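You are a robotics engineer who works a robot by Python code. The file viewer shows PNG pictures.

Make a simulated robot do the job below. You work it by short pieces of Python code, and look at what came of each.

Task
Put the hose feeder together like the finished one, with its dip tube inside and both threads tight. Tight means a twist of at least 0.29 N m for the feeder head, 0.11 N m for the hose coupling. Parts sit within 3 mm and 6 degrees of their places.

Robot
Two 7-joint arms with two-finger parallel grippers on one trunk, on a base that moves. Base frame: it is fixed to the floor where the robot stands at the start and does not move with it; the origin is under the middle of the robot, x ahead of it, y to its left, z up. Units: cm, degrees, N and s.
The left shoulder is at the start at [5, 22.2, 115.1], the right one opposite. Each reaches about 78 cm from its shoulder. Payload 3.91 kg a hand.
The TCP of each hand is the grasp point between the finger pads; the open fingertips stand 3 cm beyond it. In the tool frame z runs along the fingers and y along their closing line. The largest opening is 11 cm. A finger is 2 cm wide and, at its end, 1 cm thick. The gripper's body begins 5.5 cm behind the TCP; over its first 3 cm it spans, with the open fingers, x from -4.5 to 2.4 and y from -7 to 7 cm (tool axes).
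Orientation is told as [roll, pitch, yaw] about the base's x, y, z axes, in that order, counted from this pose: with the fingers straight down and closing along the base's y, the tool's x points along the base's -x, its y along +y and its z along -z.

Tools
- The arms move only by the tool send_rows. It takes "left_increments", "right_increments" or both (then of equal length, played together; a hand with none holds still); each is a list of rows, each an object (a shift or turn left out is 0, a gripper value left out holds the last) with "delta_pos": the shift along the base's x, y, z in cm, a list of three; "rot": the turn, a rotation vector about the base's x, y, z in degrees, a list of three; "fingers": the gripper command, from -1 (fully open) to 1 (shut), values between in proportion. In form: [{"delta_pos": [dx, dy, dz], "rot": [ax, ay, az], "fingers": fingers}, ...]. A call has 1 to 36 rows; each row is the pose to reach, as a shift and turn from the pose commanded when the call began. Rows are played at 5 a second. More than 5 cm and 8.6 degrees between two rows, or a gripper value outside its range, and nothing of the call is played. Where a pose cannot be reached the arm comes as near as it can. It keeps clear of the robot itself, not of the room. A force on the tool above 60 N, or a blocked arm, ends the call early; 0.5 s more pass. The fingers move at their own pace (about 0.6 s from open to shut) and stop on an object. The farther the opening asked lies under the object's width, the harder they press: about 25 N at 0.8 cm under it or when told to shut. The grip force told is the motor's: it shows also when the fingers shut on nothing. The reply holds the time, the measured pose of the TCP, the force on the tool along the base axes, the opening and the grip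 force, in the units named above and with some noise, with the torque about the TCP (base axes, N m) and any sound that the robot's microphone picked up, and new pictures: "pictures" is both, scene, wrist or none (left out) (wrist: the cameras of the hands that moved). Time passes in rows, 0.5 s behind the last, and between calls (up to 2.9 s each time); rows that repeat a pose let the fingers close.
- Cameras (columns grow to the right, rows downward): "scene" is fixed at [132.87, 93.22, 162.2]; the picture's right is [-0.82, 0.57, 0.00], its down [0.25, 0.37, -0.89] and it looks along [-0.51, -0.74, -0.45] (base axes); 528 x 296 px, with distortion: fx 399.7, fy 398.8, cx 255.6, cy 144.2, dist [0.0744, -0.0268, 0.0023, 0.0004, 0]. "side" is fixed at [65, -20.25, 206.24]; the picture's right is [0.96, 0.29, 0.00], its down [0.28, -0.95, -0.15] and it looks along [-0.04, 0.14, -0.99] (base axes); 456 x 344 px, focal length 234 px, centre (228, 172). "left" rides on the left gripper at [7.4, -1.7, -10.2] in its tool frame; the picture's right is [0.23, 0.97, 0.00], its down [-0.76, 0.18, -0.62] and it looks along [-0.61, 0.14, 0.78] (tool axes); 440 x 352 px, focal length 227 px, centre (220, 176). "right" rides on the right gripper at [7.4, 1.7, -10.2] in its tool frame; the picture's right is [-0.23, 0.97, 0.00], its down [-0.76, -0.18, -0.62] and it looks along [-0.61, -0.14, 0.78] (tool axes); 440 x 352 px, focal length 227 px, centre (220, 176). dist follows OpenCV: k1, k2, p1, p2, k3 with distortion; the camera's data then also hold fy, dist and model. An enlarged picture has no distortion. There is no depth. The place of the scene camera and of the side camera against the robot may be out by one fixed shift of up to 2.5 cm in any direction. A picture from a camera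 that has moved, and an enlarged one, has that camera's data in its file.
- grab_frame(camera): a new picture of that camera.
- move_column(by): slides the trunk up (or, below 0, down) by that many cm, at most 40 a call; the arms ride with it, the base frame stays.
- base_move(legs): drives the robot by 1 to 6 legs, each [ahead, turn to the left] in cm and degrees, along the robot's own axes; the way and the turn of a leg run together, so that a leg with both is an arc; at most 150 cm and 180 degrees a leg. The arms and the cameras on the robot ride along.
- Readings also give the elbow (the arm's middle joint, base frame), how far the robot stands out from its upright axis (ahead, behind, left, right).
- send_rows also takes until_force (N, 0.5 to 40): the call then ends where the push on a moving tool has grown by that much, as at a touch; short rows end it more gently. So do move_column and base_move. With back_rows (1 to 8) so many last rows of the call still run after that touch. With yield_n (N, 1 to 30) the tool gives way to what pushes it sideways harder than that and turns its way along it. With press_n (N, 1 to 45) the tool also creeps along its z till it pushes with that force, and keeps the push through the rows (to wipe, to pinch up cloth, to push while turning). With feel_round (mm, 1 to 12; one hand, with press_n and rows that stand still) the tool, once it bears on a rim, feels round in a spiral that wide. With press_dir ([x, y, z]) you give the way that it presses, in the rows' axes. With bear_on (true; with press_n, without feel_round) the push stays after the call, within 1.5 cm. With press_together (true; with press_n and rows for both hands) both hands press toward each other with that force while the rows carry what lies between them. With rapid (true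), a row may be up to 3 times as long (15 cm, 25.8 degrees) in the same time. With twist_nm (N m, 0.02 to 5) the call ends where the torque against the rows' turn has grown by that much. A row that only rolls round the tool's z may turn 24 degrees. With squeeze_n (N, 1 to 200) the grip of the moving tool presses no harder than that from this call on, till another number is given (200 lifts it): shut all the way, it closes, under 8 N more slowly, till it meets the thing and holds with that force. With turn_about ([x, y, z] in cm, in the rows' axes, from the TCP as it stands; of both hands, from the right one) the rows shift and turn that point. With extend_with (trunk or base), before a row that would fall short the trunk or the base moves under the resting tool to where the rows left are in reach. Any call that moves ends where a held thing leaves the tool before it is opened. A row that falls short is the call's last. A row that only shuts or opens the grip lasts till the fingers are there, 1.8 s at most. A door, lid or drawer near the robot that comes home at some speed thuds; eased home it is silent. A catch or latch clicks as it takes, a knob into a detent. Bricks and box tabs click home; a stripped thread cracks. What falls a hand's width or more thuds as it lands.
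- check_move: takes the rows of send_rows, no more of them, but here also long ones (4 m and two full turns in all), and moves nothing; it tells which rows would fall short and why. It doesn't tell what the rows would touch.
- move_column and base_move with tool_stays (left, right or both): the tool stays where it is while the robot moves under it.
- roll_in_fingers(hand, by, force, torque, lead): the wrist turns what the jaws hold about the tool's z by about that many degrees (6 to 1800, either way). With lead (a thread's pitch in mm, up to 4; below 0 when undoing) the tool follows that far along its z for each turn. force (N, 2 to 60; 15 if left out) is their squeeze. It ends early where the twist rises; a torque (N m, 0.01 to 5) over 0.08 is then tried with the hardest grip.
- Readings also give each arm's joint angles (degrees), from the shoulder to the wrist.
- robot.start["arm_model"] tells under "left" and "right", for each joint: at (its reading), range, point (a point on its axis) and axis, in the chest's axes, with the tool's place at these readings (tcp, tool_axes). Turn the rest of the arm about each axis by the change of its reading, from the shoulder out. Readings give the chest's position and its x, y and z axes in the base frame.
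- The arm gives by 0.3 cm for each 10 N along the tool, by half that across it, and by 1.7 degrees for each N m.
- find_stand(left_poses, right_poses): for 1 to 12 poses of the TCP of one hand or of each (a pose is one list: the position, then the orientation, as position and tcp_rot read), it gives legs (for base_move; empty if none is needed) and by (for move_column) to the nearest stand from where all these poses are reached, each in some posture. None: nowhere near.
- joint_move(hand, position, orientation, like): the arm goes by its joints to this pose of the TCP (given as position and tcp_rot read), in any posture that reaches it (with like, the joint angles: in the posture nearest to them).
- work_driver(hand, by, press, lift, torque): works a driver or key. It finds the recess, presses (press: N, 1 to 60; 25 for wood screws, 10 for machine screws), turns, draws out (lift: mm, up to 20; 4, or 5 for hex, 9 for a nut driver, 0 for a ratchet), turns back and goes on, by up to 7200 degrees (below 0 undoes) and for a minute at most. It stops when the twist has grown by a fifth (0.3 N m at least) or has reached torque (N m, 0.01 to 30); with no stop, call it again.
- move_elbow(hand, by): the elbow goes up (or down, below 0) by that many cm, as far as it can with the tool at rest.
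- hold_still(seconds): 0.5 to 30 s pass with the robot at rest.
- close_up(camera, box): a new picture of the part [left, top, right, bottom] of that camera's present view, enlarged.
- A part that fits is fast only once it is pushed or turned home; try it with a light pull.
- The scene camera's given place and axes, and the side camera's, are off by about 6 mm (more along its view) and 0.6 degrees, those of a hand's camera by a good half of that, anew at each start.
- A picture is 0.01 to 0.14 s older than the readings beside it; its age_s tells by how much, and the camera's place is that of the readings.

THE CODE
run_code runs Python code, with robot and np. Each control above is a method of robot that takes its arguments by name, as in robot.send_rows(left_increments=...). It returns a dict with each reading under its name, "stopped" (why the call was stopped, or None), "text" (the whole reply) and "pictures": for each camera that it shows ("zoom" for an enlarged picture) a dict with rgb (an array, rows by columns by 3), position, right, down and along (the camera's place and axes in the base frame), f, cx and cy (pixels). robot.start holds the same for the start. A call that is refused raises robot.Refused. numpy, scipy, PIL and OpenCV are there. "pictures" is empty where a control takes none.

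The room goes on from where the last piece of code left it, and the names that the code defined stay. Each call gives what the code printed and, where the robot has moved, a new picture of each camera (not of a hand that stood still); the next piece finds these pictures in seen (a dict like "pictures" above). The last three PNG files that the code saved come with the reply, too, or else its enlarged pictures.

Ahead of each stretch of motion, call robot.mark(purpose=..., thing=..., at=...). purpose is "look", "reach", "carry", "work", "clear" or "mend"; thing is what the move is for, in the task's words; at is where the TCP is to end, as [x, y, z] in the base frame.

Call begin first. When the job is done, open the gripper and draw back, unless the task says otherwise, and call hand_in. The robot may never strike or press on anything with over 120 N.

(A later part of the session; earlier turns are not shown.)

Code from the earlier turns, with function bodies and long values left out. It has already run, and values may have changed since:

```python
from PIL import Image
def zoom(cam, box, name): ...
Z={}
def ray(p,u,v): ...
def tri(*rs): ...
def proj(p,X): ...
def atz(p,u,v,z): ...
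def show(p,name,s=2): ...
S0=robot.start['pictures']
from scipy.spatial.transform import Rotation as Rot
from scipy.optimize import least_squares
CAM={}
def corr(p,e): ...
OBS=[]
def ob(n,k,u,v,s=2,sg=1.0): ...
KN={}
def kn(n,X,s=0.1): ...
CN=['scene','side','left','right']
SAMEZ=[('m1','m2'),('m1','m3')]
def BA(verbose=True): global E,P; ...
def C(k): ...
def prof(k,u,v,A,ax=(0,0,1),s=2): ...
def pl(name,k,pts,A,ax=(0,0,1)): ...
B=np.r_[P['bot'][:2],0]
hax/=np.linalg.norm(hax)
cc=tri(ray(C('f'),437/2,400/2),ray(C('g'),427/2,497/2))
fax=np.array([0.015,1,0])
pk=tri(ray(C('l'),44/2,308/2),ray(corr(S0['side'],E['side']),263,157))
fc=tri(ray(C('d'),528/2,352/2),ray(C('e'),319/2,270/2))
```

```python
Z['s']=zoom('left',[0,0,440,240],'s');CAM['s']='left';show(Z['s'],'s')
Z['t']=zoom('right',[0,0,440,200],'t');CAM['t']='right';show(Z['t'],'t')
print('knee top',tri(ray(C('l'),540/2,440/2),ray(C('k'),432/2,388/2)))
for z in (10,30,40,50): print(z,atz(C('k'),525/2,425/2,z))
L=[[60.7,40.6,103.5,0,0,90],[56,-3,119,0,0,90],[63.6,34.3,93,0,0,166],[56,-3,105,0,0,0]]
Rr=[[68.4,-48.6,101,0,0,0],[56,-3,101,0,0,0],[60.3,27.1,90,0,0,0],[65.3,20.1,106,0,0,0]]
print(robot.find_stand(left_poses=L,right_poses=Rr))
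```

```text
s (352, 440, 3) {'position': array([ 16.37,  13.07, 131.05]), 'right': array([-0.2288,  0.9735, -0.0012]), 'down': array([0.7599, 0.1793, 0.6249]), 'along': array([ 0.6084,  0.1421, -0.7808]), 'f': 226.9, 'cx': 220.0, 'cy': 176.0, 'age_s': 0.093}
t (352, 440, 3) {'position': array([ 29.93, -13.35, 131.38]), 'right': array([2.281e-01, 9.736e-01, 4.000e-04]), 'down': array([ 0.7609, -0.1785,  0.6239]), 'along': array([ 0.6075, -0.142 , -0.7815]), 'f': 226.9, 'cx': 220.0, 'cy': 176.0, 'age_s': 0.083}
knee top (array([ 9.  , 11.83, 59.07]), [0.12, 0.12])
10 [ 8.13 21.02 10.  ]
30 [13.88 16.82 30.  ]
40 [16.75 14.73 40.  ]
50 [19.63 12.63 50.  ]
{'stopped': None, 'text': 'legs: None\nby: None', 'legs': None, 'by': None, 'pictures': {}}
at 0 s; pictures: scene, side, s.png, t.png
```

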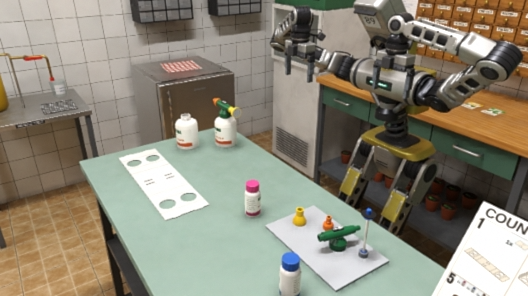

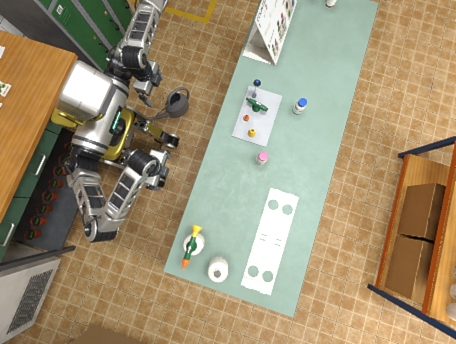

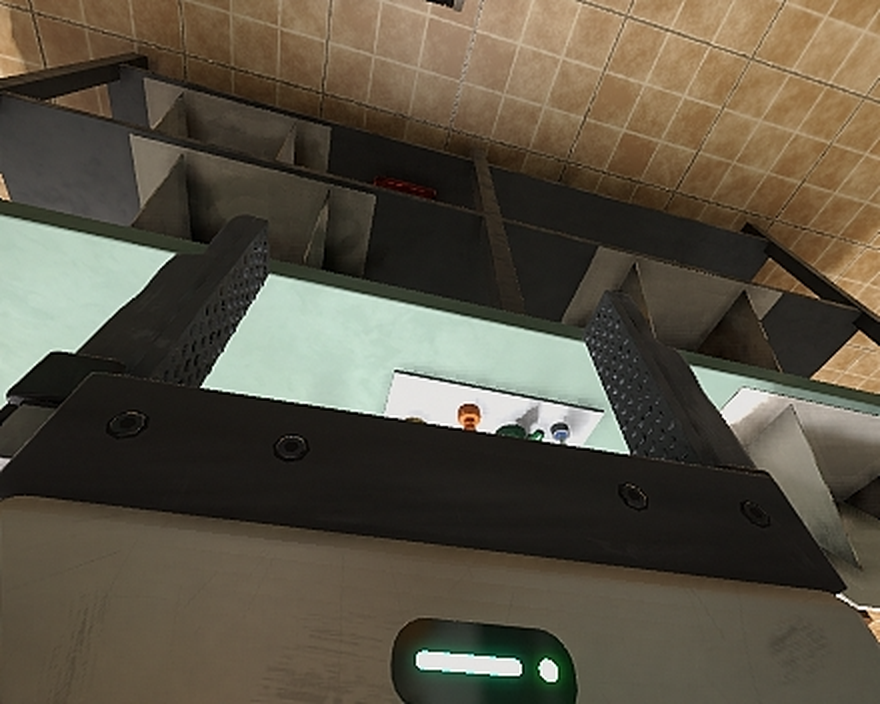

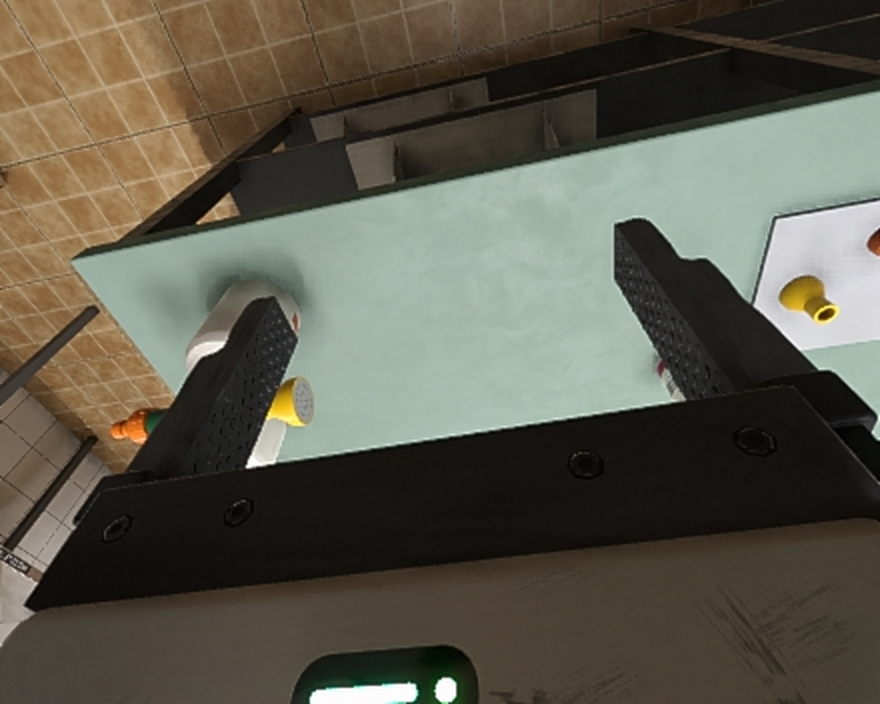

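```python
AM=robot.start['arm_model']
R0=np.diag([-1.,1,-1])
def Rm(rpy): return Rot.from_euler('xyz',rpy,degrees=True).as_matrix()@R0
def rpy(R): return Rot.from_matrix(R@R0).as_euler('xyz',degrees=True)
def rv(v): return Rot.from_rotvec(np.radians(v)).as_matrix()
def rod(a,t):
    K=np.array([[0,-a[2],a[1]],[a[2],0,-a[0]],[-a[1],a[0],0]]);return np.eye(3)+np.sin(t)*K+(1-np.cos(t))*K@K
for h in AM:
    m=AM[h];m['A']=np.array(m['axis']);m['A']/=np.linalg.norm(m['A'],axis=1)[:,None];m['Pt']=np.array(m['point']);m['rg']=np.array(m['range'])
def fk(h,q):
    m=AM[h];R=np.eye(3);t=np.zeros(3);pts=[]
    for i in range(7):
        p=m['Pt'][i];pts.append(R@p+t)
        Ri=rod(m['A'][i],np.radians(q[i]-m['at'][i]))
        t=R@(p-Ri@p)+t;R=R@Ri
    return R@m['tcp']+t,R@np.array(m['tool_axes']).T,np.array(pts)
def ik(h,pos,R,st,q0,w=0.02):
    Rb=rv([0,0,st[2]]);c=np.array([st[0],st[1],st[3]])
    p=Rb.T@(np.array(pos)-c);Rt=Rb.T@R;rg=AM[h]['rg'];q0=np.clip(q0,rg[:,0]+.01,rg[:,1]-.01)
    def f(q):
        a,b,_=fk(h,q)
        lim=np.maximum(0,10-np.minimum(q-rg[:,0],rg[:,1]-q))
        return np.r_[(a-p)*3,Rot.from_matrix(b@Rt.T).as_rotvec()*100,(q-q0)*w,lim*0.05]
    s=least_squares(f,q0,bounds=(rg[:,0],rg[:,1]))
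    a,b,pts=fk(h,s.x)
    return s.x,np.linalg.norm(a-p),np.degrees(np.linalg.norm(s.fun[3:6])/100),(Rb@pts.T).T+c
print([ (j,round(np.linalg.norm(fk('left',[0,0,0,j,0,0,0])[2][5]-[5,22.22,0]),1)) for j in (2,10,20,30,45,60,90,120,144)])
for Ls,Rs in [(L,Rr[1:]),(L[:2],Rr[:2]),(None,Rr[:1]),(None,Rr[2:3]),(L[:1],None),(L[2:3],None)]:
    kw={}
    if Ls: kw['left_poses']=Ls
    if Rs: kw['right_poses']=Rs
    print(robot.find_stand(**kw)['text'])
print(atz(C('s'),146/2,60/2,0),atz(C('s'),745/2,226/2,0),atz(C('t'),300/2,110/2,0),atz(C('s'),440/2,4/2,10))
```

```text
[(2, np.float64(58.6)), (10, np.float64(58.7)), (20, np.float64(58.4)), (30, np.float64(57.6)), (45, np.float64(55.6)), (60, np.float64(52.7)), (90, np.float64(44.2)), (120, np.float64(32.8)), (144, np.float64(21.9))]
legs: None
by: None
legs: None
by: None
legs: [[0.0, -71.6], [23.72, 0.0], [0.0, 101.6]]
by: 0.0
legs: [[0.0, 45.0], [21.21, 0.0], [0.0, -30.0]]
by: 0.0
legs: [[0.0, 26.6], [16.77, 0.0], [0.0, -26.6]]
by: 0.0
legs: [[0.0, 26.6], [16.77, 0.0], [0.0, -26.6]]
by: 0.0
[ 45.94 -54.72   0.  ] [ 50.6  114.68   0.  ] [ 45.32 -54.41   0.  ] [19.04 13.09 10.  ]
at 0 s; pictures: scene, side
```

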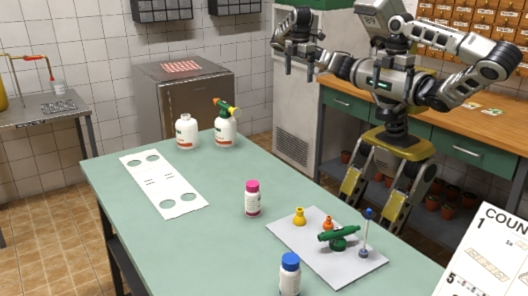

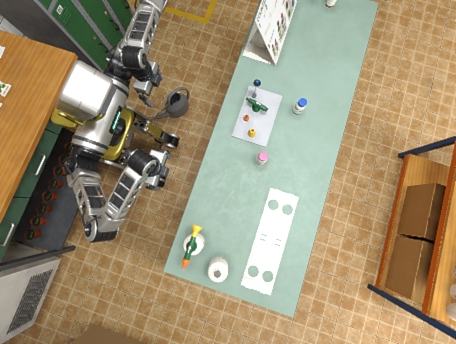

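```python
def Rside(az,pitch):  # fingers along azimuth az, pitched down, camera up
    z=np.array([np.cos(np.radians(az))*np.cos(np.radians(pitch)),np.sin(np.radians(az))*np.cos(np.radians(pitch)),-np.sin(np.radians(pitch))])
    x=np.array([0,0,1.])-z*z[2];x/=np.linalg.norm(x)
    return np.c_[x,np.cross(z,x),z]
def Rd(y): return Rm([0,0,y])
def sim(h,st,seq,q=None):
    q=np.array(AM[h]['at'] if q is None else q,float);a,R,_=fk(h,q);Rb=rv([0,0,st[2]]);p=Rb@a+[st[0],st[1],st[3]];R=Rb@R
    for name,p1,R1 in seq:
        p1=np.array(p1,float);w=Rot.from_matrix(R1@R.T).as_rotvec();worst=0
        for t in np.linspace(0,1,9)[1:]:
            q,e,ea,pts=ik(h,p+(p1-p)*t,Rot.from_rotvec(w*t).as_matrix()@R,st,q);worst=max(worst,e)
        print(h,name,np.round(q),round(worst,2),round(ea,1),'elbow',np.round(pts[3]))
        p,R=p1,R1
st=(20,2.6,15,115.15);W=np.array([58,-4.])
sim('left',st,[('tube',[60.7,40.6,103.4],Rd(70)),('up',[60.7,40.6,112],Rd(70)),('overW',[*W,118.5],Rd(70)),('in',[*W,103.4],Rd(70)),('head',[63.6,34.3,93.2],Rd(166)),('up',[63.6,34.3,104],Rd(166)),('rose',[63.7,20.5,96.4],Rside(-20,0)),('up',[63.7,20.5,106],Rside(-20,0)),('W',[*W,107],Rd(166)),('W',[*W,107],Rd(200))])
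sim('right',st,[('bot',[68.4,-48.6,101.3],Rd(0)),('W',[*W,101.3],Rd(30)),('wait',[55,-24,112],Rd(30)),('coup',[60.3,27.1,90],Rd(50)),('wait',[60,4,110],Rd(50)),('screw',[65.3,20.1,105],Rd(70)),('mid',[55,-20,108],Rd(170)),('side',[W[0]-.7,W[1]-1.9,91.4],Rside(70,5))])
sim('right',st,[('screw',[65.3,20.1,105],Rd(70)),('mid',[55,-20,108],Rd(-50)),('mid',[55,-20,108],Rd(-110)),('side',[W[0]-.7,W[1]-1.9,91.4],Rside(70,5))])
```

```text
left tube [ 117.   45. -116.   88.  -71.   85.  -88.] 0.0 0.0 elbow [ 33.  50. 124.]
left up [ 124.   43. -112.   81.  -66.   95.  -90.] 0.0 0.0 elbow [ 33.  49. 127.]
left overW [131. -19. -96.  56. -47.  96. -50.] 0.01 0.0 elbow [ 42.  20. 133.]
left in [ 114.  -16. -102.   74.  -62.   80.  -40.] 0.0 0.0 elbow [ 47.  22. 126.]
left head [ 113.   30. -132.   86.  -66.   64.   14.] 0.0 0.0 elbow [ 40.  45. 124.]
left up [ 124.   31. -127.   84.  -59.   77.   11.] 0.0 0.0 elbow [ 37.  45. 129.]
left rose [   4.   22.  -27.  120. -160.   22.    3.] 0.03 0.0 elbow [20. 36. 87.]
left up [  11.   12.  -19.  130. -154.   46.   -3.] 0.0 0.0 elbow [25. 32. 87.]
left W [ 93. -18. -71.  71. -94. 108.  60.] 0.02 0.0 elbow [ 49.  22. 117.]
left W [102. -16. -81.  71. -81.  99.  94.] 0.0 0.0 elbow [ 48.  23. 121.]
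right bot [  93.   92.  -83.   82.  -93.   99. -172.] 2.39 3.8 elbow [ 39. -46. 115.]
right W [  94.   49.  -83.  124.  -83.   97. -119.] 0.32 0.0 elbow [ 56. -33. 117.]
right wait [ 149.   86. -114.  127.  -65.  115. -149.] 0.11 0.0 elbow [ 41. -45. 118.]
right coup [  94.  -17. -111.   54.  -73.   74. -147.] 0.01 0.0 elbow [ 55.  -0. 116.]
right wait [ 122.   30. -102.  105.  -62.   88. -144.] 0.0 0.0 elbow [ 56. -25. 129.]
right screw [ 105.   -1.  -95.   63.  -74.   92. -171.] 0.01 0.0 elbow [ 58.  -8. 123.]
right mid [ 89. -23.  60. 130.  71. 115. -85.] 20.76 2.1 elbow [ 55.  -1. 115.]
right side [ 103.  -10.  147.  122.  120.  115. -172.] 6.92 8.4 elbow [ 58.  -6. 120.]
right screw [ 101.   -1.  -89.   63.  -81.   96. -170.] 0.01 0.0 elbow [ 58.  -8. 121.]
right mid [118.  83. -90. 133. -69. 107. -62.] 0.0 0.0 elbow [ 43. -45. 118.]
right mid [124.  83. -97. 133. -68. 107.  -2.] 0.0 0.0 elbow [ 43. -45. 118.]
right side [   6.   81.  -54.  125.   41.   26. -172.] 0.17 0.3 elbow [ 40. -45. 109.]
at 0 s; pictures: none, as the robot has not moved
```

```python
CMD={};G={'left':-1.,'right':-1.};LAST=robot.start
def sync(r,hs=('left','right')):
    for h in hs: CMD[h]=(np.array(r[h+'_position'],float),Rm(r[h+'_tcp_rot']))
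def gw(w): return float(np.clip(1-2*w/11,-1,1))
def path(h,wps,v=4.0,w=7.5,sm=2.5):
    # wps: dicts p,R,g,v,n
    p,R=CMD[h];g=G[h];p0,Rs=p,R;K=10
    S=[np.r_[p,Rot.from_matrix(R).as_quat(),g]]
    for wp in wps:
        p1=np.array(wp.get('p',p),float);R1=wp.get('R',R);g1=wp.get('g',g)
        a=Rot.from_matrix(R1@R.T).as_rotvec()
        if 'turn' in wp: a=np.radians(wp['turn']);R1=Rot.from_rotvec(a).as_matrix()@R
        n=max(np.linalg.norm(p1-p)/wp.get('v',v),np.degrees(np.linalg.norm(a))/wp.get('w',w),wp.get('n',0.1))
        for t in np.linspace(0,1,int(np.ceil(n*K))+1)[1:]:
            q=Rot.from_matrix(Rot.from_rotvec(a*t).as_matrix()@R).as_quat()
            if q@S[-1][3:7]<0:q=-q
            S.append(np.r_[p+(p1-p)*t,q,g+(g1-g)*t])
        p,R,g=p1,R1,g1
    S=np.array(S);m=max(1,int(sm*K))
    S=np.r_[np.repeat(S[:1],m-1,0),S,np.repeat(S[-1:],m-1,0)]
    S=np.array([np.convolve(S[:,i],np.ones(m)/m,'valid') for i in range(8)]).T
    N=int(np.ceil((len(S)-1)/K));idx=np.round(np.linspace(0,len(S)-1,N+1)[1:]).astype(int)
    rows=[{'delta_pos':[float(x) for x in S[i,:3]-p0],'rot':[float(x) for x in np.degrees(Rot.from_matrix(Rot.from_quat(S[i,3:7]).as_matrix()@Rs.T).as_rotvec())],'fingers':float(np.clip(S[i,7],-1,1))} for i in idx]
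    return rows,(p,R),g
def brief(r,hs):
    print('t',r['time_s'],'stopped',r['stopped'],'chest',r['chest position'])
    for h in hs: print(h,r[h+'_position'],r[h+'_tcp_rot'],'F',r[h+'_force'],'T',r[h+'_torque'],'w',r[h+'_grip_width'],r[h+'_gripper_force'],'q',r[h+'_joint angles'],'el',r[h+'_elbow'])
    known=('time_s','left_','right_','trunk','robot x','stands','chest')
    ex=[l for l in r['text'].split('\n') if not l.startswith(known) or 'mean' in l]
    if ex: print(ex)
def go(left=None,right=None,dry=False,pk={},**kw):
    global LAST
    a={};ends={}
    for h,w in(('left',left),('right',right)):
        if w: rows,e,g=path(h,w,**pk);a[h]=rows;ends[h]=(e,g)
    n=max(len(x) for x in a.values())
    for h in a: a[h]=a[h]+[a[h][-1]]*(n-len(a[h]))
    args={h+'_increments':a[h] for h in a}
    if dry:
        print(n,'rows');c=robot.check_move(**args);print(c['text']);return c
    r=robot.send_rows(**args,**kw);LAST=r
    for h in a: CMD[h],G[h]=ends[h]
    if r['stopped'] or 'press_n' in kw or 'yield_n' in kw: sync(r,a.keys())
    brief(r,a.keys());return r
robot.mark(purpose='reach',thing='bottle of the hose feeder',at=[68.4,-48.6,97.3])
r=robot.base_move(legs=[[20.2,15]]);LAST=r
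print(r['text']);sync(r)
```

```text
time_s: 5.9
left_position: [36.2, 21.24, 120.8]
left_tcp_rot: [-0.1, -0.2, 12.5]
left_force: [0.2, -1.1, 0.3]
left_torque: [-0.01, 0.0, -0.04]
left_grip_width: 11.02
left_gripper_force: 0.0
left_joint angles: [143.0, 46.0, -90.3, 122.1, -38.1, 100.8, -98.6]
left_elbow: [24.63, 46.86, 132.72]
right_position: [55.94, -4.93, 121.2]
right_tcp_rot: [0.1, 0.0, 12.5]
right_force: [-1.7, -0.3, -1.0]
right_torque: [-0.02, -0.01, 0.02]
right_grip_width: 10.97
right_gripper_force: 0.0
right_joint angles: [117.5, 37.0, -76.3, 97.6, -61.7, 115.2, -110.1]
right_elbow: [50.49, -30.09, 126.99]
trunk travel left (down, up): [-39.3, 8.9]
robot x, y, heading: [16.18, 1.87, 12.5]
stands out: [41.9, 29.3, 48.1, 45.3]
chest position: [16.31, 1.69, 115.21]
chest axes: [[0.9762, 0.2169, 0.0], [-0.2169, 0.9762, 0.0], [0.0, 0.0, 1.0]]
stops so far: 1
stopped in leg 1: the robot was blocked (the scanner: something stands in the base's way); the commanded pose is now the measured one
at 6 s; pictures: scene, right, left, side
```

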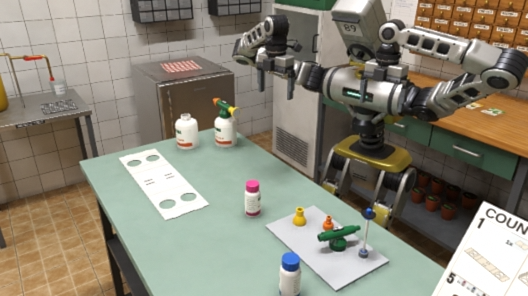

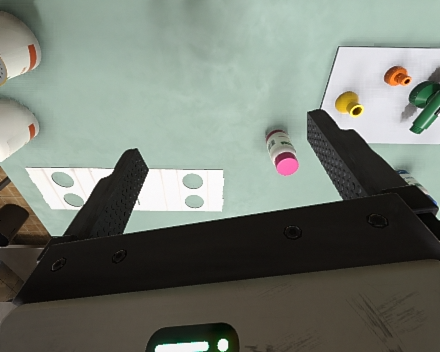

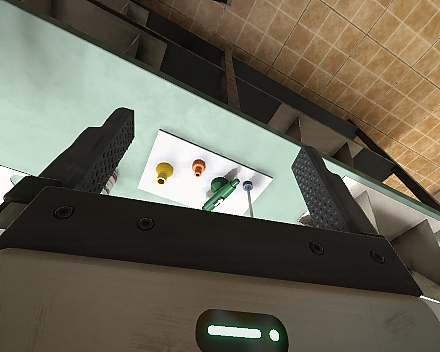

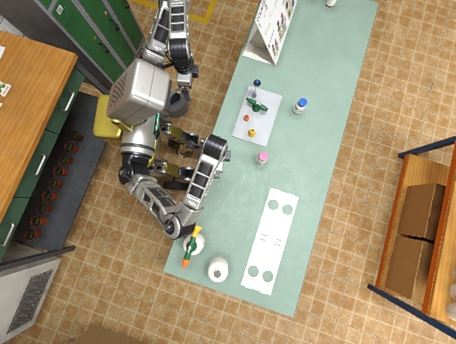

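```python
def zz(k,cam,box,s=2):
    p=robot.close_up(camera=cam,box=[int(round(b)) for b in box])['pictures']['zoom'];Z[k]=p;CAM[k]=cam;show(p,k,s);return p
zz('u','right',[325,38,440,140]);zz('v','left',[140,122,280,222])
def chk(h,poses):
    p0,Rs=CMD[h]
    rows=[{'delta_pos':list(map(float,np.array(p)-p0)),'rot':list(map(float,np.degrees(Rot.from_matrix(R@Rs.T).as_rotvec())))} for p,R in poses]
    c=robot.check_move(**{h+'_increments':rows});print(c['text']);return c
c=chk('right',[([68.4,-48.6,110],Rd(-50)),([68.4,-48.6,97.3],Rd(-50))]);print(c.keys())
chk('right',[([60.3,27.1,105],Rd(30)),([60.3,27.1,90],Rd(30))])
chk('right',[([65.3,20.1,110],Rd(30)),([65.3,20.1,104],Rd(30))])
chk('left',[([60.7,40.6,110],Rd(70)),([60.7,40.6,103.4],Rd(70)),([60.7,40.6,112],Rd(70)),([60,2,118.5],Rd(70)),([60,2,103.4],Rd(70))])
chk('left',[([63.6,34.3,105],Rd(166)),([63.6,34.3,93.2],Rd(166)),([63.6,34.3,104],Rd(166)),([63.7,20.5,103],Rside(-14,0)),([63.7,20.5,96.4],Rside(-14,0))])
```

```text
every row is in reach
dict_keys(['stopped', 'text', 'every row is in reach', 'pictures'])
right hand would fall short: row 1, 2 (row 1: joint 2 at its end (1 is at the shoulder); short by 1.1 cm and 0.0 degrees; no clear posture reaches the last pose from here; it does with the base 10.0 cm ahead and 0.0 to the left; it does with the tool turned by [14.0, -4.0, 0.0] degrees about the base axes; with extend_with the robot looks for a place from which the rows are in reach)
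every row is in reach
left hand would fall short: row 5 (row 5: the arm would meet the other arm; short by 14.4 cm and 0.0 degrees; another posture of the arm reaches the last pose; with extend_with the robot looks for a place from which the rows are in reach)
every row is in reach
at 6 s; pictures: scene, side, u.png, v.png
```

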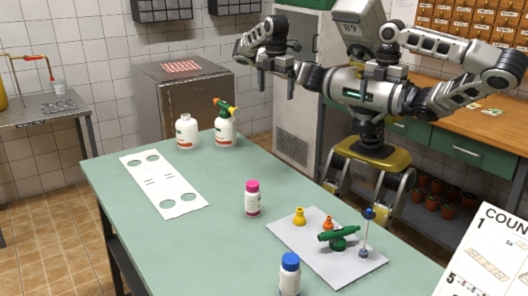

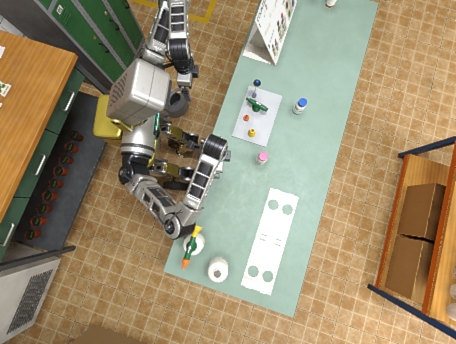

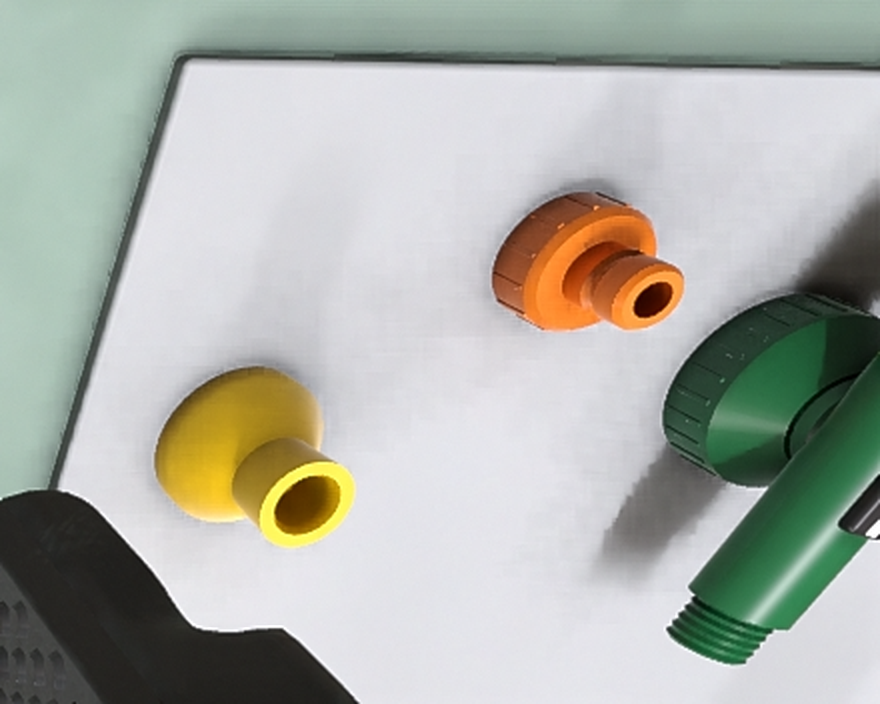

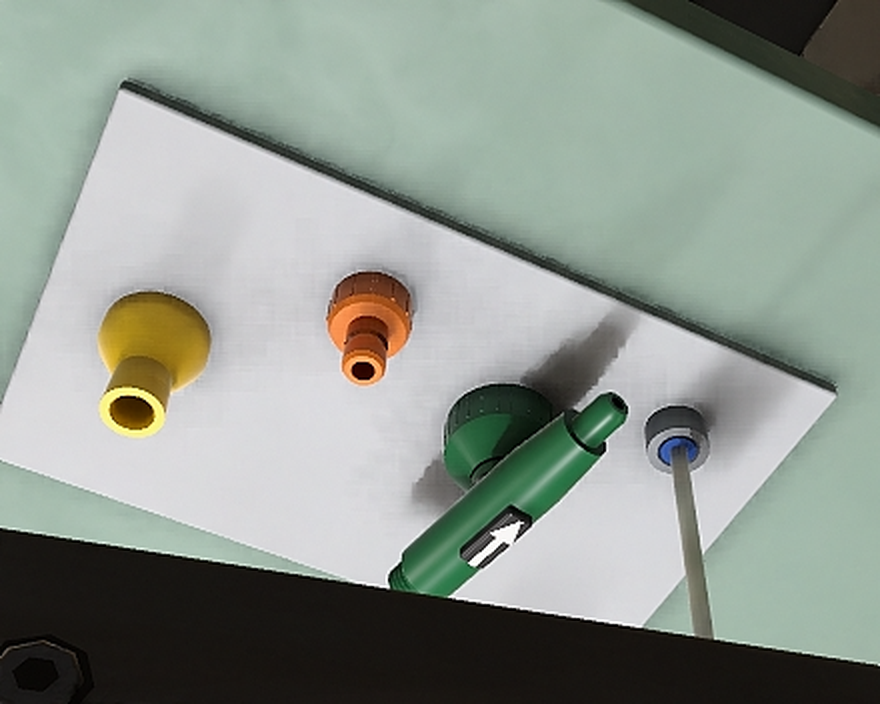

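```python
ob('rose','u',307,504);ob('coup','u',653,300);ob('m1','u',182,60);ob('thr','u',707,645,sg=3)
ob('rose','v',132,411);ob('coup','v',363,370);ob('m1','v',121,88);ob('m3','v',837,392);ob('tip','v',617,404);ob('stand','v',677,450,sg=1.5)
BA()
print(robot.find_stand(right_poses=[[60.3,27.1,90,0,0,30],[60.3,27.1,100,0,0,30],[65.3,20.1,106,0,0,30]])['text'])
print(robot.find_stand(right_poses=[[60.3,27.1,90,0,0,30]],left_poses=[[63.6,34.3,93,0,0,166]])['text'])
for st in [(16.3,1.7,12.5,115.2),(14.85,1.3,18.5,115.2),(13.9,1,22.5,115.2)]:
    print(st)
    sim('right',st,[('up',[60.3,27.1,100],Rd(30)),('coup',[60.3,27.1,90],Rd(30))])
    sim('left',st,[('head',[63.6,34.3,93.2],Rd(166)),('W',[57,4,108],Rd(166))])
```

```text
scene [0.59 0.63 1.27 0.49 0.11 0.5 ]
side [-0.49 -0.26  0.75  0.09 -0.05 -0.13]
left [ 0.13 -0.01 -0.03 -0.17 -0.63  0.03]
right [ 0.2   0.01 -0.07  0.11 -0.42  0.26]
bot [ 68.15 -48.68  99.98] [0.14 0.2  0.16]
coup [60.35 26.87 91.02] [0.1  0.1  0.14]
farrow [ 54.08 -39.76 104.86] [0.12 0.17 0.12]
frose [ 54.27 -31.38 103.16] [0.1  0.13 0.1 ]
l1 [ 24.82   9.15 117.83] [0.09 0.09 0.06]
l2 [ 22.82   9.17 117.79] [0.09 0.08 0.06]
l3 [ 24.81  20.32 117.87] [0.08 0.07 0.07]
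m1 [55.64 15.69 86.73] [0.1  0.1  0.14]
m2 [74.45 15.24 86.73] [0.13 0.14 0.15]
m3 [56.54 45.46 86.73] [0.13 0.12 0.15]
r1 [ 38.4  -20.57 118.24] [0.07 0.07 0.06]
r2 [ 36.49 -20.56 118.2 ] [0.07 0.07 0.06]
r3 [ 38.37  -9.48 118.23] [0.08 0.09 0.06]
rose [65.27 19.87 91.61] [0.11 0.11 0.14]
stand [60.8  40.4  88.32] [0.13 0.12 0.16]
tc [ 43.16 -59.12  85.3 ] [0.16 0.24 0.31]
thr [69.73 32.57 91.55] [0.13 0.13 0.16]
tip [57.43 35.67 91.49] [0.13 0.12 0.16]
tube [ 60.79  40.41 101.53] [0.11 0.11 0.14]
cost 18.269736171500888 []
legs: [[0.0, -90.0], [-7.5, 0.0], [0.0, 105.0]]
by: 0.0
legs: [[0.0, -90.0], [-15.0, 0.0], [0.0, 90.0]]
by: 0.0
(16.3, 1.7, 12.5, 115.2)
right up [  95.  -23.  -91.   36.  -85.   92. -139.] 0.43 0.4 elbow [ 49.  -0. 118.]
right coup [  82.  -23.  -90.   35.  -97.   85. -139.] 0.55 0.5 elbow [ 49.  -0. 111.]
left head [ 110.   30. -131.   77.  -64.   66.    9.] 0.0 0.0 elbow [ 38.  43. 123.]
left W [ 127.   -2. -113.   81.  -49.   76.   44.] 0.0 0.0 elbow [ 41.  27. 132.]
(14.85, 1.3, 18.5, 115.2)
right up [  97.  -16.  -95.   39.  -80.   91. -137.] 0.01 0.0 elbow [ 50.   0. 118.]
right coup [  85.  -16.  -98.   37.  -87.   82. -138.] 0.0 0.0 elbow [ 50.   0. 113.]
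left head [ 105.   17. -129.   62.  -59.   69.    1.] 0.0 0.0 elbow [ 37.  40. 122.]
left W [ 126.  -10. -113.   70.  -46.   78.   36.] 0.0 0.0 elbow [ 38.  25. 131.]
(13.9, 1, 22.5, 115.2)
right up [  97.   -9.  -96.   44.  -80.   90. -135.] 0.01 0.0 elbow [ 51.  -0. 119.]
right coup [  87.  -10. -101.   42.  -85.   81. -135.] 0.0 0.0 elbow [ 51.   0. 113.]
left head [ 102.    9. -128.   50.  -57.   72.   -4.] 0.01 0.0 elbow [ 36.  37. 120.]
left W [ 123.  -16. -112.   62.  -47.   81.   32.] 0.0 0.0 elbow [ 36.  23. 130.]
at 6 s; pictures: scene, side
```

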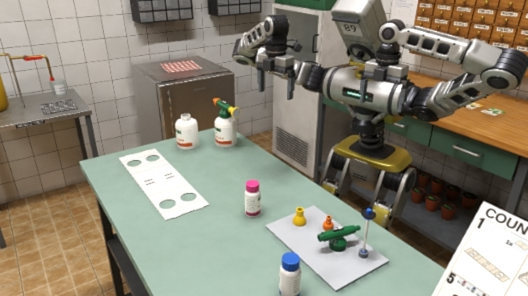

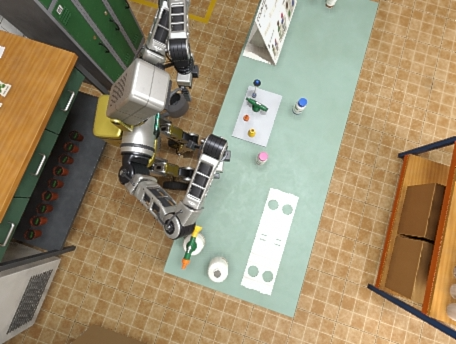

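```python
print('sign',tri(ray(C('l'),883/2,371/2),ray(corr(S0['side'],E['side']),255,22)))
Lw=[dict(p=[60.8,40.4,108.5],R=Rd(70),g=gw(4.5),n=11)]
Rw=[dict(p=[66.5,-42,113],R=Rd(-42)),dict(p=[68.2,-48.7,106],R=Rd(-50))]
c=go(Lw,Rw,dry=True)
if 'every row' in c['text']:
    robot.mark(purpose='reach',thing='bottle of the hose feeder (right hand) and dip tube (left hand)',at=[68.2,-48.7,97.3])
    go(Lw,Rw)
```

```text
sign (array([ 52.34,  61.31, 112.42]), [0.23, 0.23])
15 rows
every row is in reach
t 9.4 stopped None chest [16.31, 1.7, 115.21]
left [60.74, 40.55, 108.54] [0.0, 0.2, 70.0] F [-0.9, -0.4, 0.3] T [-0.01, -0.02, 0.01] w 4.62 0.2 q [118.9, 41.5, -113.7, 75.0, -68.4, 92.1, -93.1] el [32.7, 47.18, 125.96]
right [68.06, -48.75, 106.16] [-0.1, 0.1, -50.0] F [0.2, -0.5, -0.2] T [0.0, 0.01, -0.01] w 10.97 0.0 q [121.1, 75.6, -111.2, 60.3, -88.0, 101.7, -134.0] el [40.01, -44.9, 119.19]
["left joints allow a turn about the tool's z of: [80.0, -270.0]", "right joints allow a turn about the tool's z of: [300.0, -30.0]", 'stops so far: 1']
at 9 s; pictures: scene, right, left, side
```

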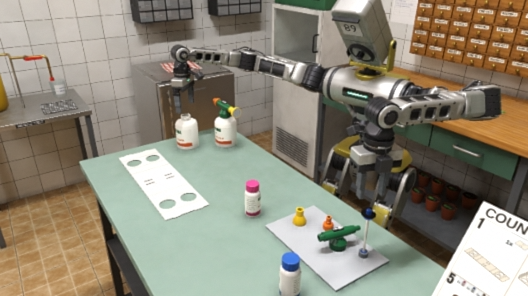

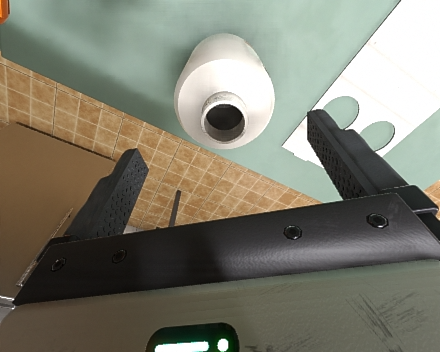

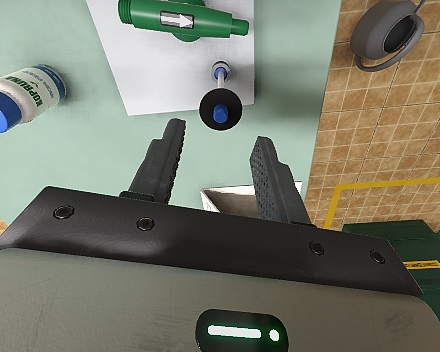

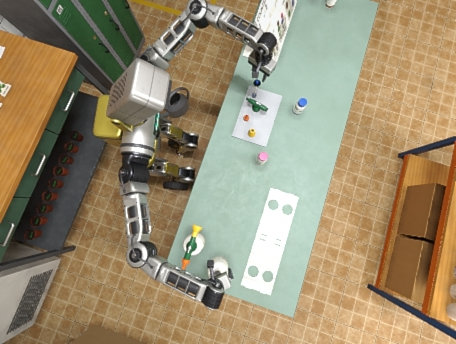

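```python
from PIL import ImageDraw
def circ(c,r,ax=(0,0,1),n=48):
    ax=np.array(ax,float);ax/=np.linalg.norm(ax);a=np.cross(ax,[1,0.1,0.05]);a/=np.linalg.norm(a);b=np.cross(ax,a)
    return [np.array(c)+r*(a*np.cos(t)+b*np.sin(t)) for t in np.linspace(0,2*np.pi,n,endpoint=False)]
def over(k,pts,s=2,name=None):
    p=Z[k];im=Image.fromarray(p['rgb']).resize((p['rgb'].shape[1]*s,p['rgb'].shape[0]*s),Image.LANCZOS);d=ImageDraw.Draw(im);c=C(k)
    for X in pts:
        u,v=proj(c,X)*s;d.ellipse([u-1,v-1,u+1,v+1],fill=(255,0,0))
    im.save((name or k)+'.png')
def pose(h,r=None):
    r=r or LAST;return np.array(r[h+'_position'],float),Rm(r[h+'_tcp_rot'])
def tips(h,r=None):
    r=r or LAST;p,R=pose(h,r);w=r[h+'_grip_width']/2
    return [p+R@[x,y,3] for x in(-1,1) for y in(-w,w)]
zz('w','left',[110,0,310,160]);zz('x','right',[125,20,325,180]);zz('y','scene',[340,180,400,230])
over('w',circ(P['tube'],.5)+[P['tube'],P['tip'],P['thr'],P['m3']]+circ(P['stand'],.78)+tips('left'))
over('x',circ(P['bot'],1.9)+tips('right'))
over('y',tips('left')+[P['tube']])
print(Z['w']['position'],seen['left']['position'])
```

```text
[ 59.84  32.97 118.81] [ 59.84  32.97 118.81]
at 9 s; pictures: w.png, x.png, y.png
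```

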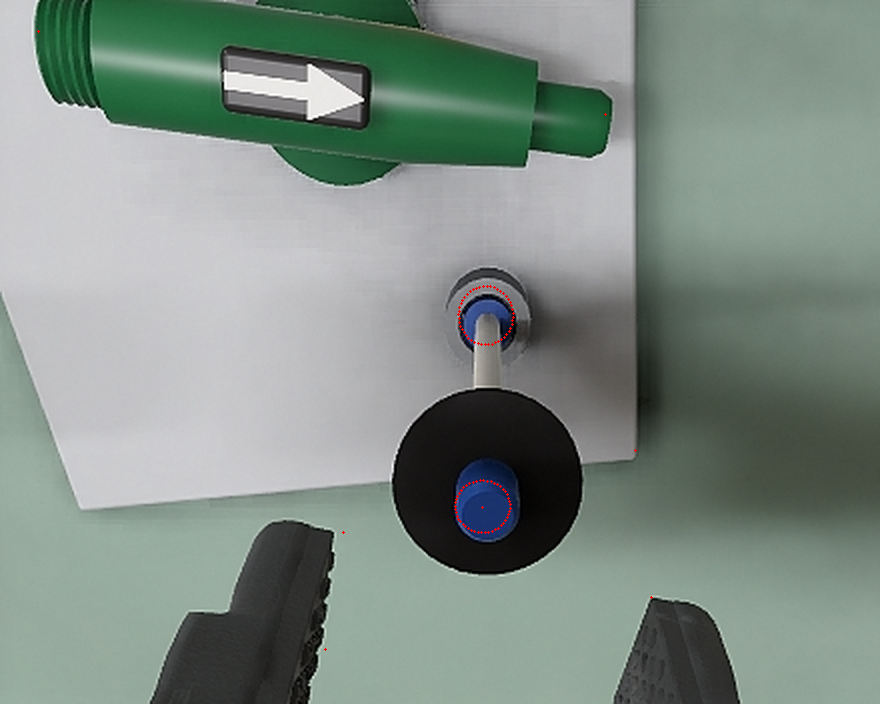

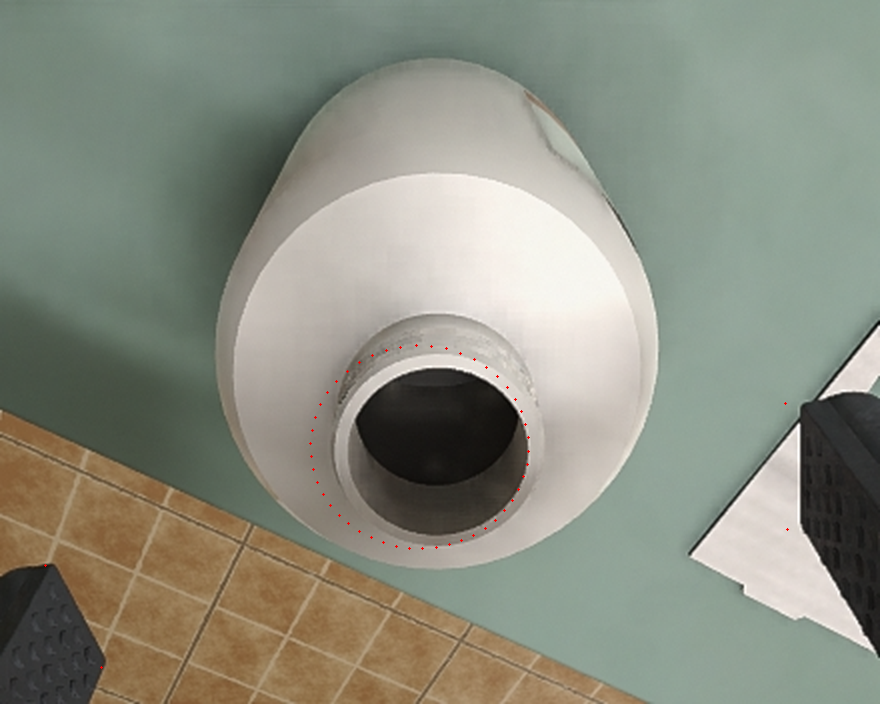

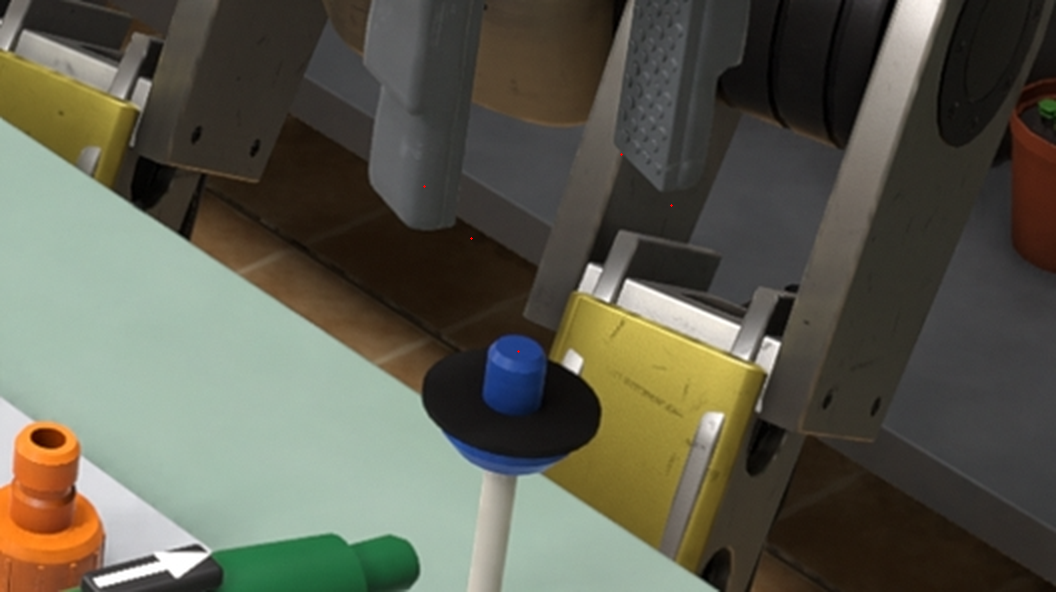

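```python
def camR(p):
    R=np.array([p['right'],p['down'],p['along']]).T;U,_,V=np.linalg.svd(R);return U@V
def fkpose(h,r):
    a,R,_=fk(h,r[h+'_joint angles']);Rb=np.array(r['chest axes']).T;return Rb@a+r['chest position'],Rb@R
STOP={};PS={}
def addstop(n,h,r,pics):
    STOP[n]=dict(h=h,r=r,pic=pics[0] if pics else None)
    for k in pics: PS[k]=n
addstop('L0','left',robot.start,['n','s']);addstop('R0','right',robot.start,['m','o','t'])
addstop('L1','left',r,['v']);addstop('R1','right',r,['u'])
addstop('L2','left',LAST,['w']);addstop('R2','right',LAST,['x'])
for n,s in STOP.items():
    p,R=pose(s['h'],s['r']);c=Z[s['pic']];pf,Rf=fkpose(s['h'],s['r'])
    print(n,np.round(R.T@(c['position']-p),2),np.round(Rf.T@(c['position']-pf),2),np.round(pf-p,2),np.round(Rot.from_matrix(R.T@camR(c)).as_euler('xyz',degrees=True),2),np.round(Rot.from_matrix(Rf.T@camR(c)).as_euler('xyz',degrees=True),2))
```

```text
L0 [  7.36  -1.76 -10.27] [  7.37  -1.71 -10.26] [ 0.02 -0.    0.02] [-38.72   0.13  76.67] [-3.860e+01  5.000e-02  7.687e+01]
R0 [  7.58   1.71 -10.12] [  7.47   1.72 -10.18] [-0.11 -0.05 -0.06] [-3.8620e+01 -7.0000e-02  1.0329e+02] [-3.8610e+01  3.0000e-02  1.0315e+02]
L1 [  7.41  -1.64 -10.14] [  7.56  -1.59 -10.07] [ 0.13 -0.01  0.05] [-3.842e+01  7.000e-02  7.685e+01] [-3.853e+01  4.000e-02  7.697e+01]
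R1 [  7.43   1.7  -10.13] [  7.59   1.73 -10.03] [ 0.17 -0.01  0.1 ] [-3.8630e+01 -5.0000e-02  1.0322e+02] [-3.8580e+01 -2.0000e-02  1.0315e+02]
L2 [  7.47  -1.75 -10.24] [  7.28  -1.52 -10.14] [ 0.15 -0.25  0.11] [-3.852e+01  2.000e-02  7.679e+01] [-3.853e+01  5.000e-02  7.678e+01]
R2 [ 7.44  1.75 -9.96] [ 7.51  1.68 -9.94] [ 0.09 -0.01  0.01] [-3.8540e+01  1.0000e-02  1.0314e+02] [-3.8570e+01  5.0000e-02  1.0315e+02]
at 9 s; pictures: none, as the robot has not moved
```

```python
MT={'left':(np.array([7.43,-1.72,-10.17]),Rot.from_euler('xyz',[-38.57,0,76.82],degrees=True).as_matrix()),'right':(np.array([7.43,1.72,-10.17]),Rot.from_euler('xyz',[-38.57,0,103.18],degrees=True).as_matrix())}
OBS=[o for o in OBS if o[0] not in KN and o[0]!='tc']
FT=[] # stop, sx, sy, pic, u, v
def ft(stop,sx,sy,k,u,v,s=2): FT.append((stop,sx,sy,k,(u+.5)/s,(v+.5)/s))
ft('R0',-1,-1,'p',313,379);ft('R0',1,-1,'p',378,367);ft('R0',-1,1,'p',639,497);ft('R0',-1,-1,'o',727,322);ft('R0',1,-1,'o',658,195)
ft('L0',-1,-1,'q',338,435);ft('L0',1,-1,'q',380,425);ft('L0',-1,1,'q',634,529);ft('L0',-1,1,'r',613,258);ft('L0',-1,1,'n',776,92)
ft('L2',1,-1,'w',333,530);ft('L2',1,1,'w',651,598);ft('L2',1,1,'y',615,143);ft('L2',-1,1,'y',663,192);ft('L2',-1,-1,'y',455,226)
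ft('R2',1,-1,'x',54,565);ft('R2',-1,-1,'x',106,659);ft('R2',1,1,'x',801,404);ft('R2',-1,1,'x',801,526)
ob('tube','w',488,510);ob('tube','y',518,349);ob('m3','w',637,458);ob('m4','w',80,509);ob('m4','g',836,311);ob('stand','w',487,324,sg=2);ob('tip','w',609,124,sg=3)
ob('bot','x',439,449,sg=2)
SAMEZ=[('m1','m2'),('m1','m3'),('m1','m4')]
STAND={'L0':0,'R0':0,'L1':1,'R1':1,'L2':1,'R2':1};CUR=1
def BA2(verbose=True):
    global E,P,HP,FD
    names=sorted({o[0] for o in OBS});sn=list(STOP);stands=sorted(set(STAND.values())-{CUR})
    X0=[P[n] if n in P else tri(*[ray(C(o[1]),o[2],o[3]) for o in OBS if o[0]==n])[0] for n in names]
    o1=30;o2=o1+6*len(sn);o3=o2+3*len(stands)
    x0=np.r_[np.zeros(o3),np.ravel(X0)]
    base={}
    for n,s in STOP.items():
        p,R=pose(s['h'],s['r'])
        if s['pic']:
            c=Z[s['pic']];R2=camR(c)@MT[s['h']][1].T;p2=c['position']-R2@MT[s['h']][0]
            p=(p+p2)/2;R=Rot.from_matrix([R,R2]).mean().as_matrix()
        base[n]=(p,R)
    def unpack(x):
        e={c:x[6*i:6*i+6] for i,c in enumerate(CN)};hp={}
        for i,n in enumerate(sn):
            d=x[o1+6*i:o1+6*i+6];p,R=base[n];p=p+d[:3];R=rv(d[3:])@R
            if STAND[n]!=CUR:
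                j=stands.index(STAND[n]);od=x[o2+3*j:o2+3*j+3];Rz=rv([0,0,od[2]]);p=Rz@p+[od[0],od[1],0];R=Rz@R
            hp[n]=(p,R)
        return e,hp,{n:x[o3+3*i:o3+3*i+3] for i,n in enumerate(names)}
    def res(x):
        e,hp,Pt=unpack(x);sh=x[24:27];fd=x[27:30];r=[];cc={}
        def cam(k):
            if k not in cc:
                q=Z[k]
                if k in PS: q=mounted(q,CAM[k],*hp[PS[k]])
                cc[k]=corr(q,e[CAM[k]])
            return cc[k]
        for n,k,u,v,sg in OBS: r+=list((proj(cam(k),Pt[n])-[u,v])/(sg*.7))
        for sp,sx,sy,k,u,v in FT:
            p,R=hp[sp];w=STOP[sp].get('w',STOP[sp]['r'][STOP[sp]['h']+'_grip_width'])/2
            X=p+R@[sx*(1+fd[0]),sy*(w+fd[1]),3+fd[2]]
            r+=list((proj(cam(k),X)-[u,v])/np.hypot(.8,Z[k]['f']*.03/np.linalg.norm(X-cam(k)['position'])))
        for c in CN:
            if c in('scene','side'): r+=list((e[c][:3]-camR(S0[c]).T@sh)/[.5,.5,.9])+list(e[c][3:]/0.5)
            else: r+=list(e[c][:3]/.3)+list(e[c][3:]/0.3)
        r+=list(sh/1.3)+list(fd/.15)
        r+=list(x[o1:o2]/np.tile([.06]*3+[.08]*3,len(sn)))+list(x[o2:o3]/np.tile([.2,.2,.15],len(stands)))
        for a,b in SAMEZ: r.append((Pt[a][2]-Pt[b][2])/0.03)
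        return np.array(r)
    s=least_squares(res,x0,loss='soft_l1',f_scale=2,max_nfev=15)
    x=s.x;sd=np.sqrt(np.diag(np.linalg.inv(s.jac.T@s.jac)));E,HP,P=unpack(x);FD=x[27:30]
    if verbose:
        for c in CN: print(c,np.round(E[c],2))
        print('finger',np.round(FD,2),'odo',np.round(x[o2:o3],2))
        for i,n in enumerate(names): print(n,np.round(P[n],2),np.round(sd[o3+3*i:o3+3*i+3],2))
        for n in sn[-3:]: print(n,np.round(HP[n][0],2),np.round(rpy(HP[n][1]),2))
    r=res(x);print('cost',s.cost,[(o[:4],np.round(r[2*i:2*i+2],1)) for i,o in enumerate(OBS+FT) if np.abs(r[2*i:2*i+2]).max()>2.2])
def mounted(q,h,p,R):
    q=dict(q);q['position']=p+R@MT[h][0];q['right'],q['down'],q['along']=(R@MT[h][1]).T;return q
HP={}
def C(k):
    q=Z[k]
    if k in PS and PS[k] in HP: q=mounted(q,CAM[k],*HP[PS[k]])
    return corr(q,E[CAM[k]])
BA2()
```

```text
scene [0.42 0.5  0.51 0.41 0.15 0.29]
side [-0.22 -0.14  0.46  0.16 -0.15 -0.3 ]
left [ 0.1   0.19 -0.27  0.1  -0.34  0.08]
right [ 0.01  0.01 -0.16  0.03 -0.21  0.09]
finger [-0.04  0.09 -0.17] odo [-0.03 -0.04 -0.05]
bot [ 68.38 -48.72  99.85] [0.08 0.1  0.2 ]
coup [60.29 27.03 90.98] [0.07 0.06 0.16]
farrow [ 54.23 -39.85 104.8 ] [0.09 0.11 0.19]
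frose [ 54.38 -31.46 103.11] [0.09 0.09 0.17]
m1 [55.59 15.78 86.64] [0.07 0.06 0.17]
m2 [74.51 15.39 86.64] [0.09 0.09 0.17]
m3 [56.38 45.7  86.64] [0.08 0.07 0.17]
m4 [75.33 45.17 86.64] [0.09 0.09 0.17]
rose [65.26 20.01 91.55] [0.07 0.06 0.17]
stand [60.7  40.61 88.24] [0.08 0.07 0.17]
thr [69.72 32.77 91.5 ] [0.09 0.08 0.17]
tip [57.31 35.84 91.46] [0.08 0.07 0.17]
tube [ 60.69  40.55 101.56] [0.06 0.06 0.16]
R1 [ 55.96  -4.91 121.18] [ 0.1  -0.03 12.45]
L2 [ 60.79  40.5  108.62] [-2.0e-02  2.5e-01  7.0e+01]
R2 [ 68.08 -48.78 106.07] [ -0.1    0.11 -49.98]
cost 24.76343857992525 []
at 9 s; pictures: none, as the robot has not moved
```

```python
CMD['left']=(HP['L2'][0],CMD['left'][1]);CMD['right']=(HP['R2'][0],CMD['right'][1])
Lw=[dict(p=[60.69,40.55,103.4],g=gw(3),n=5),dict(n=2.5),dict(g=1,n=1),dict(n=1)]
Rw=[dict(p=[68.38,-48.72,97.2],n=5),dict(n=2.5),dict(g=1,n=1),dict(n=1)]
r=go(Lw,Rw)
zz('a1','scene',[345,185,395,225]);zz('a2','left',[120,60,320,220])
```

```text
t 11.3 stopped stopped in row 8 (right hand): the force on the tool passed its limit at 61 N (the readings are from after the stop); the commanded pose is now the measured one chest [15.97, 1.97, 115.0]
left [60.64, 40.71, 103.54] [0.2, 0.2, 70.0] F [-0.1, 0.6, 0.8] T [-0.01, -0.06, -0.01] w 3.03 0.1 q [114.2, 43.2, -114.6, 78.2, -71.2, 86.8, -91.7] el [33.0, 47.92, 123.95]
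right [68.69, -48.54, 100.32] [-5.2, -0.2, -49.1] F [0.3, 0.3, 0.0] T [-0.03, -0.03, 0.01] w 10.97 0.2 q [111.5, 73.9, -112.2, 59.7, -88.0, 95.5, -133.8] el [41.75, -44.37, 117.78]
["left joints allow a turn about the tool's z of: [80.0, -270.0]", "right joints allow a turn about the tool's z of: [300.0, -30.0]", 'stops so far: 2, the hardest at 61 N', 'stopped in row 8 (right hand): the force on the tool passed its limit at 61 N (the readings are from after the stop); the commanded pose is now the measured one']
at 11 s; hardest force stop 61 N; pictures: scene, right, left, side, a1.png, a2.png
```

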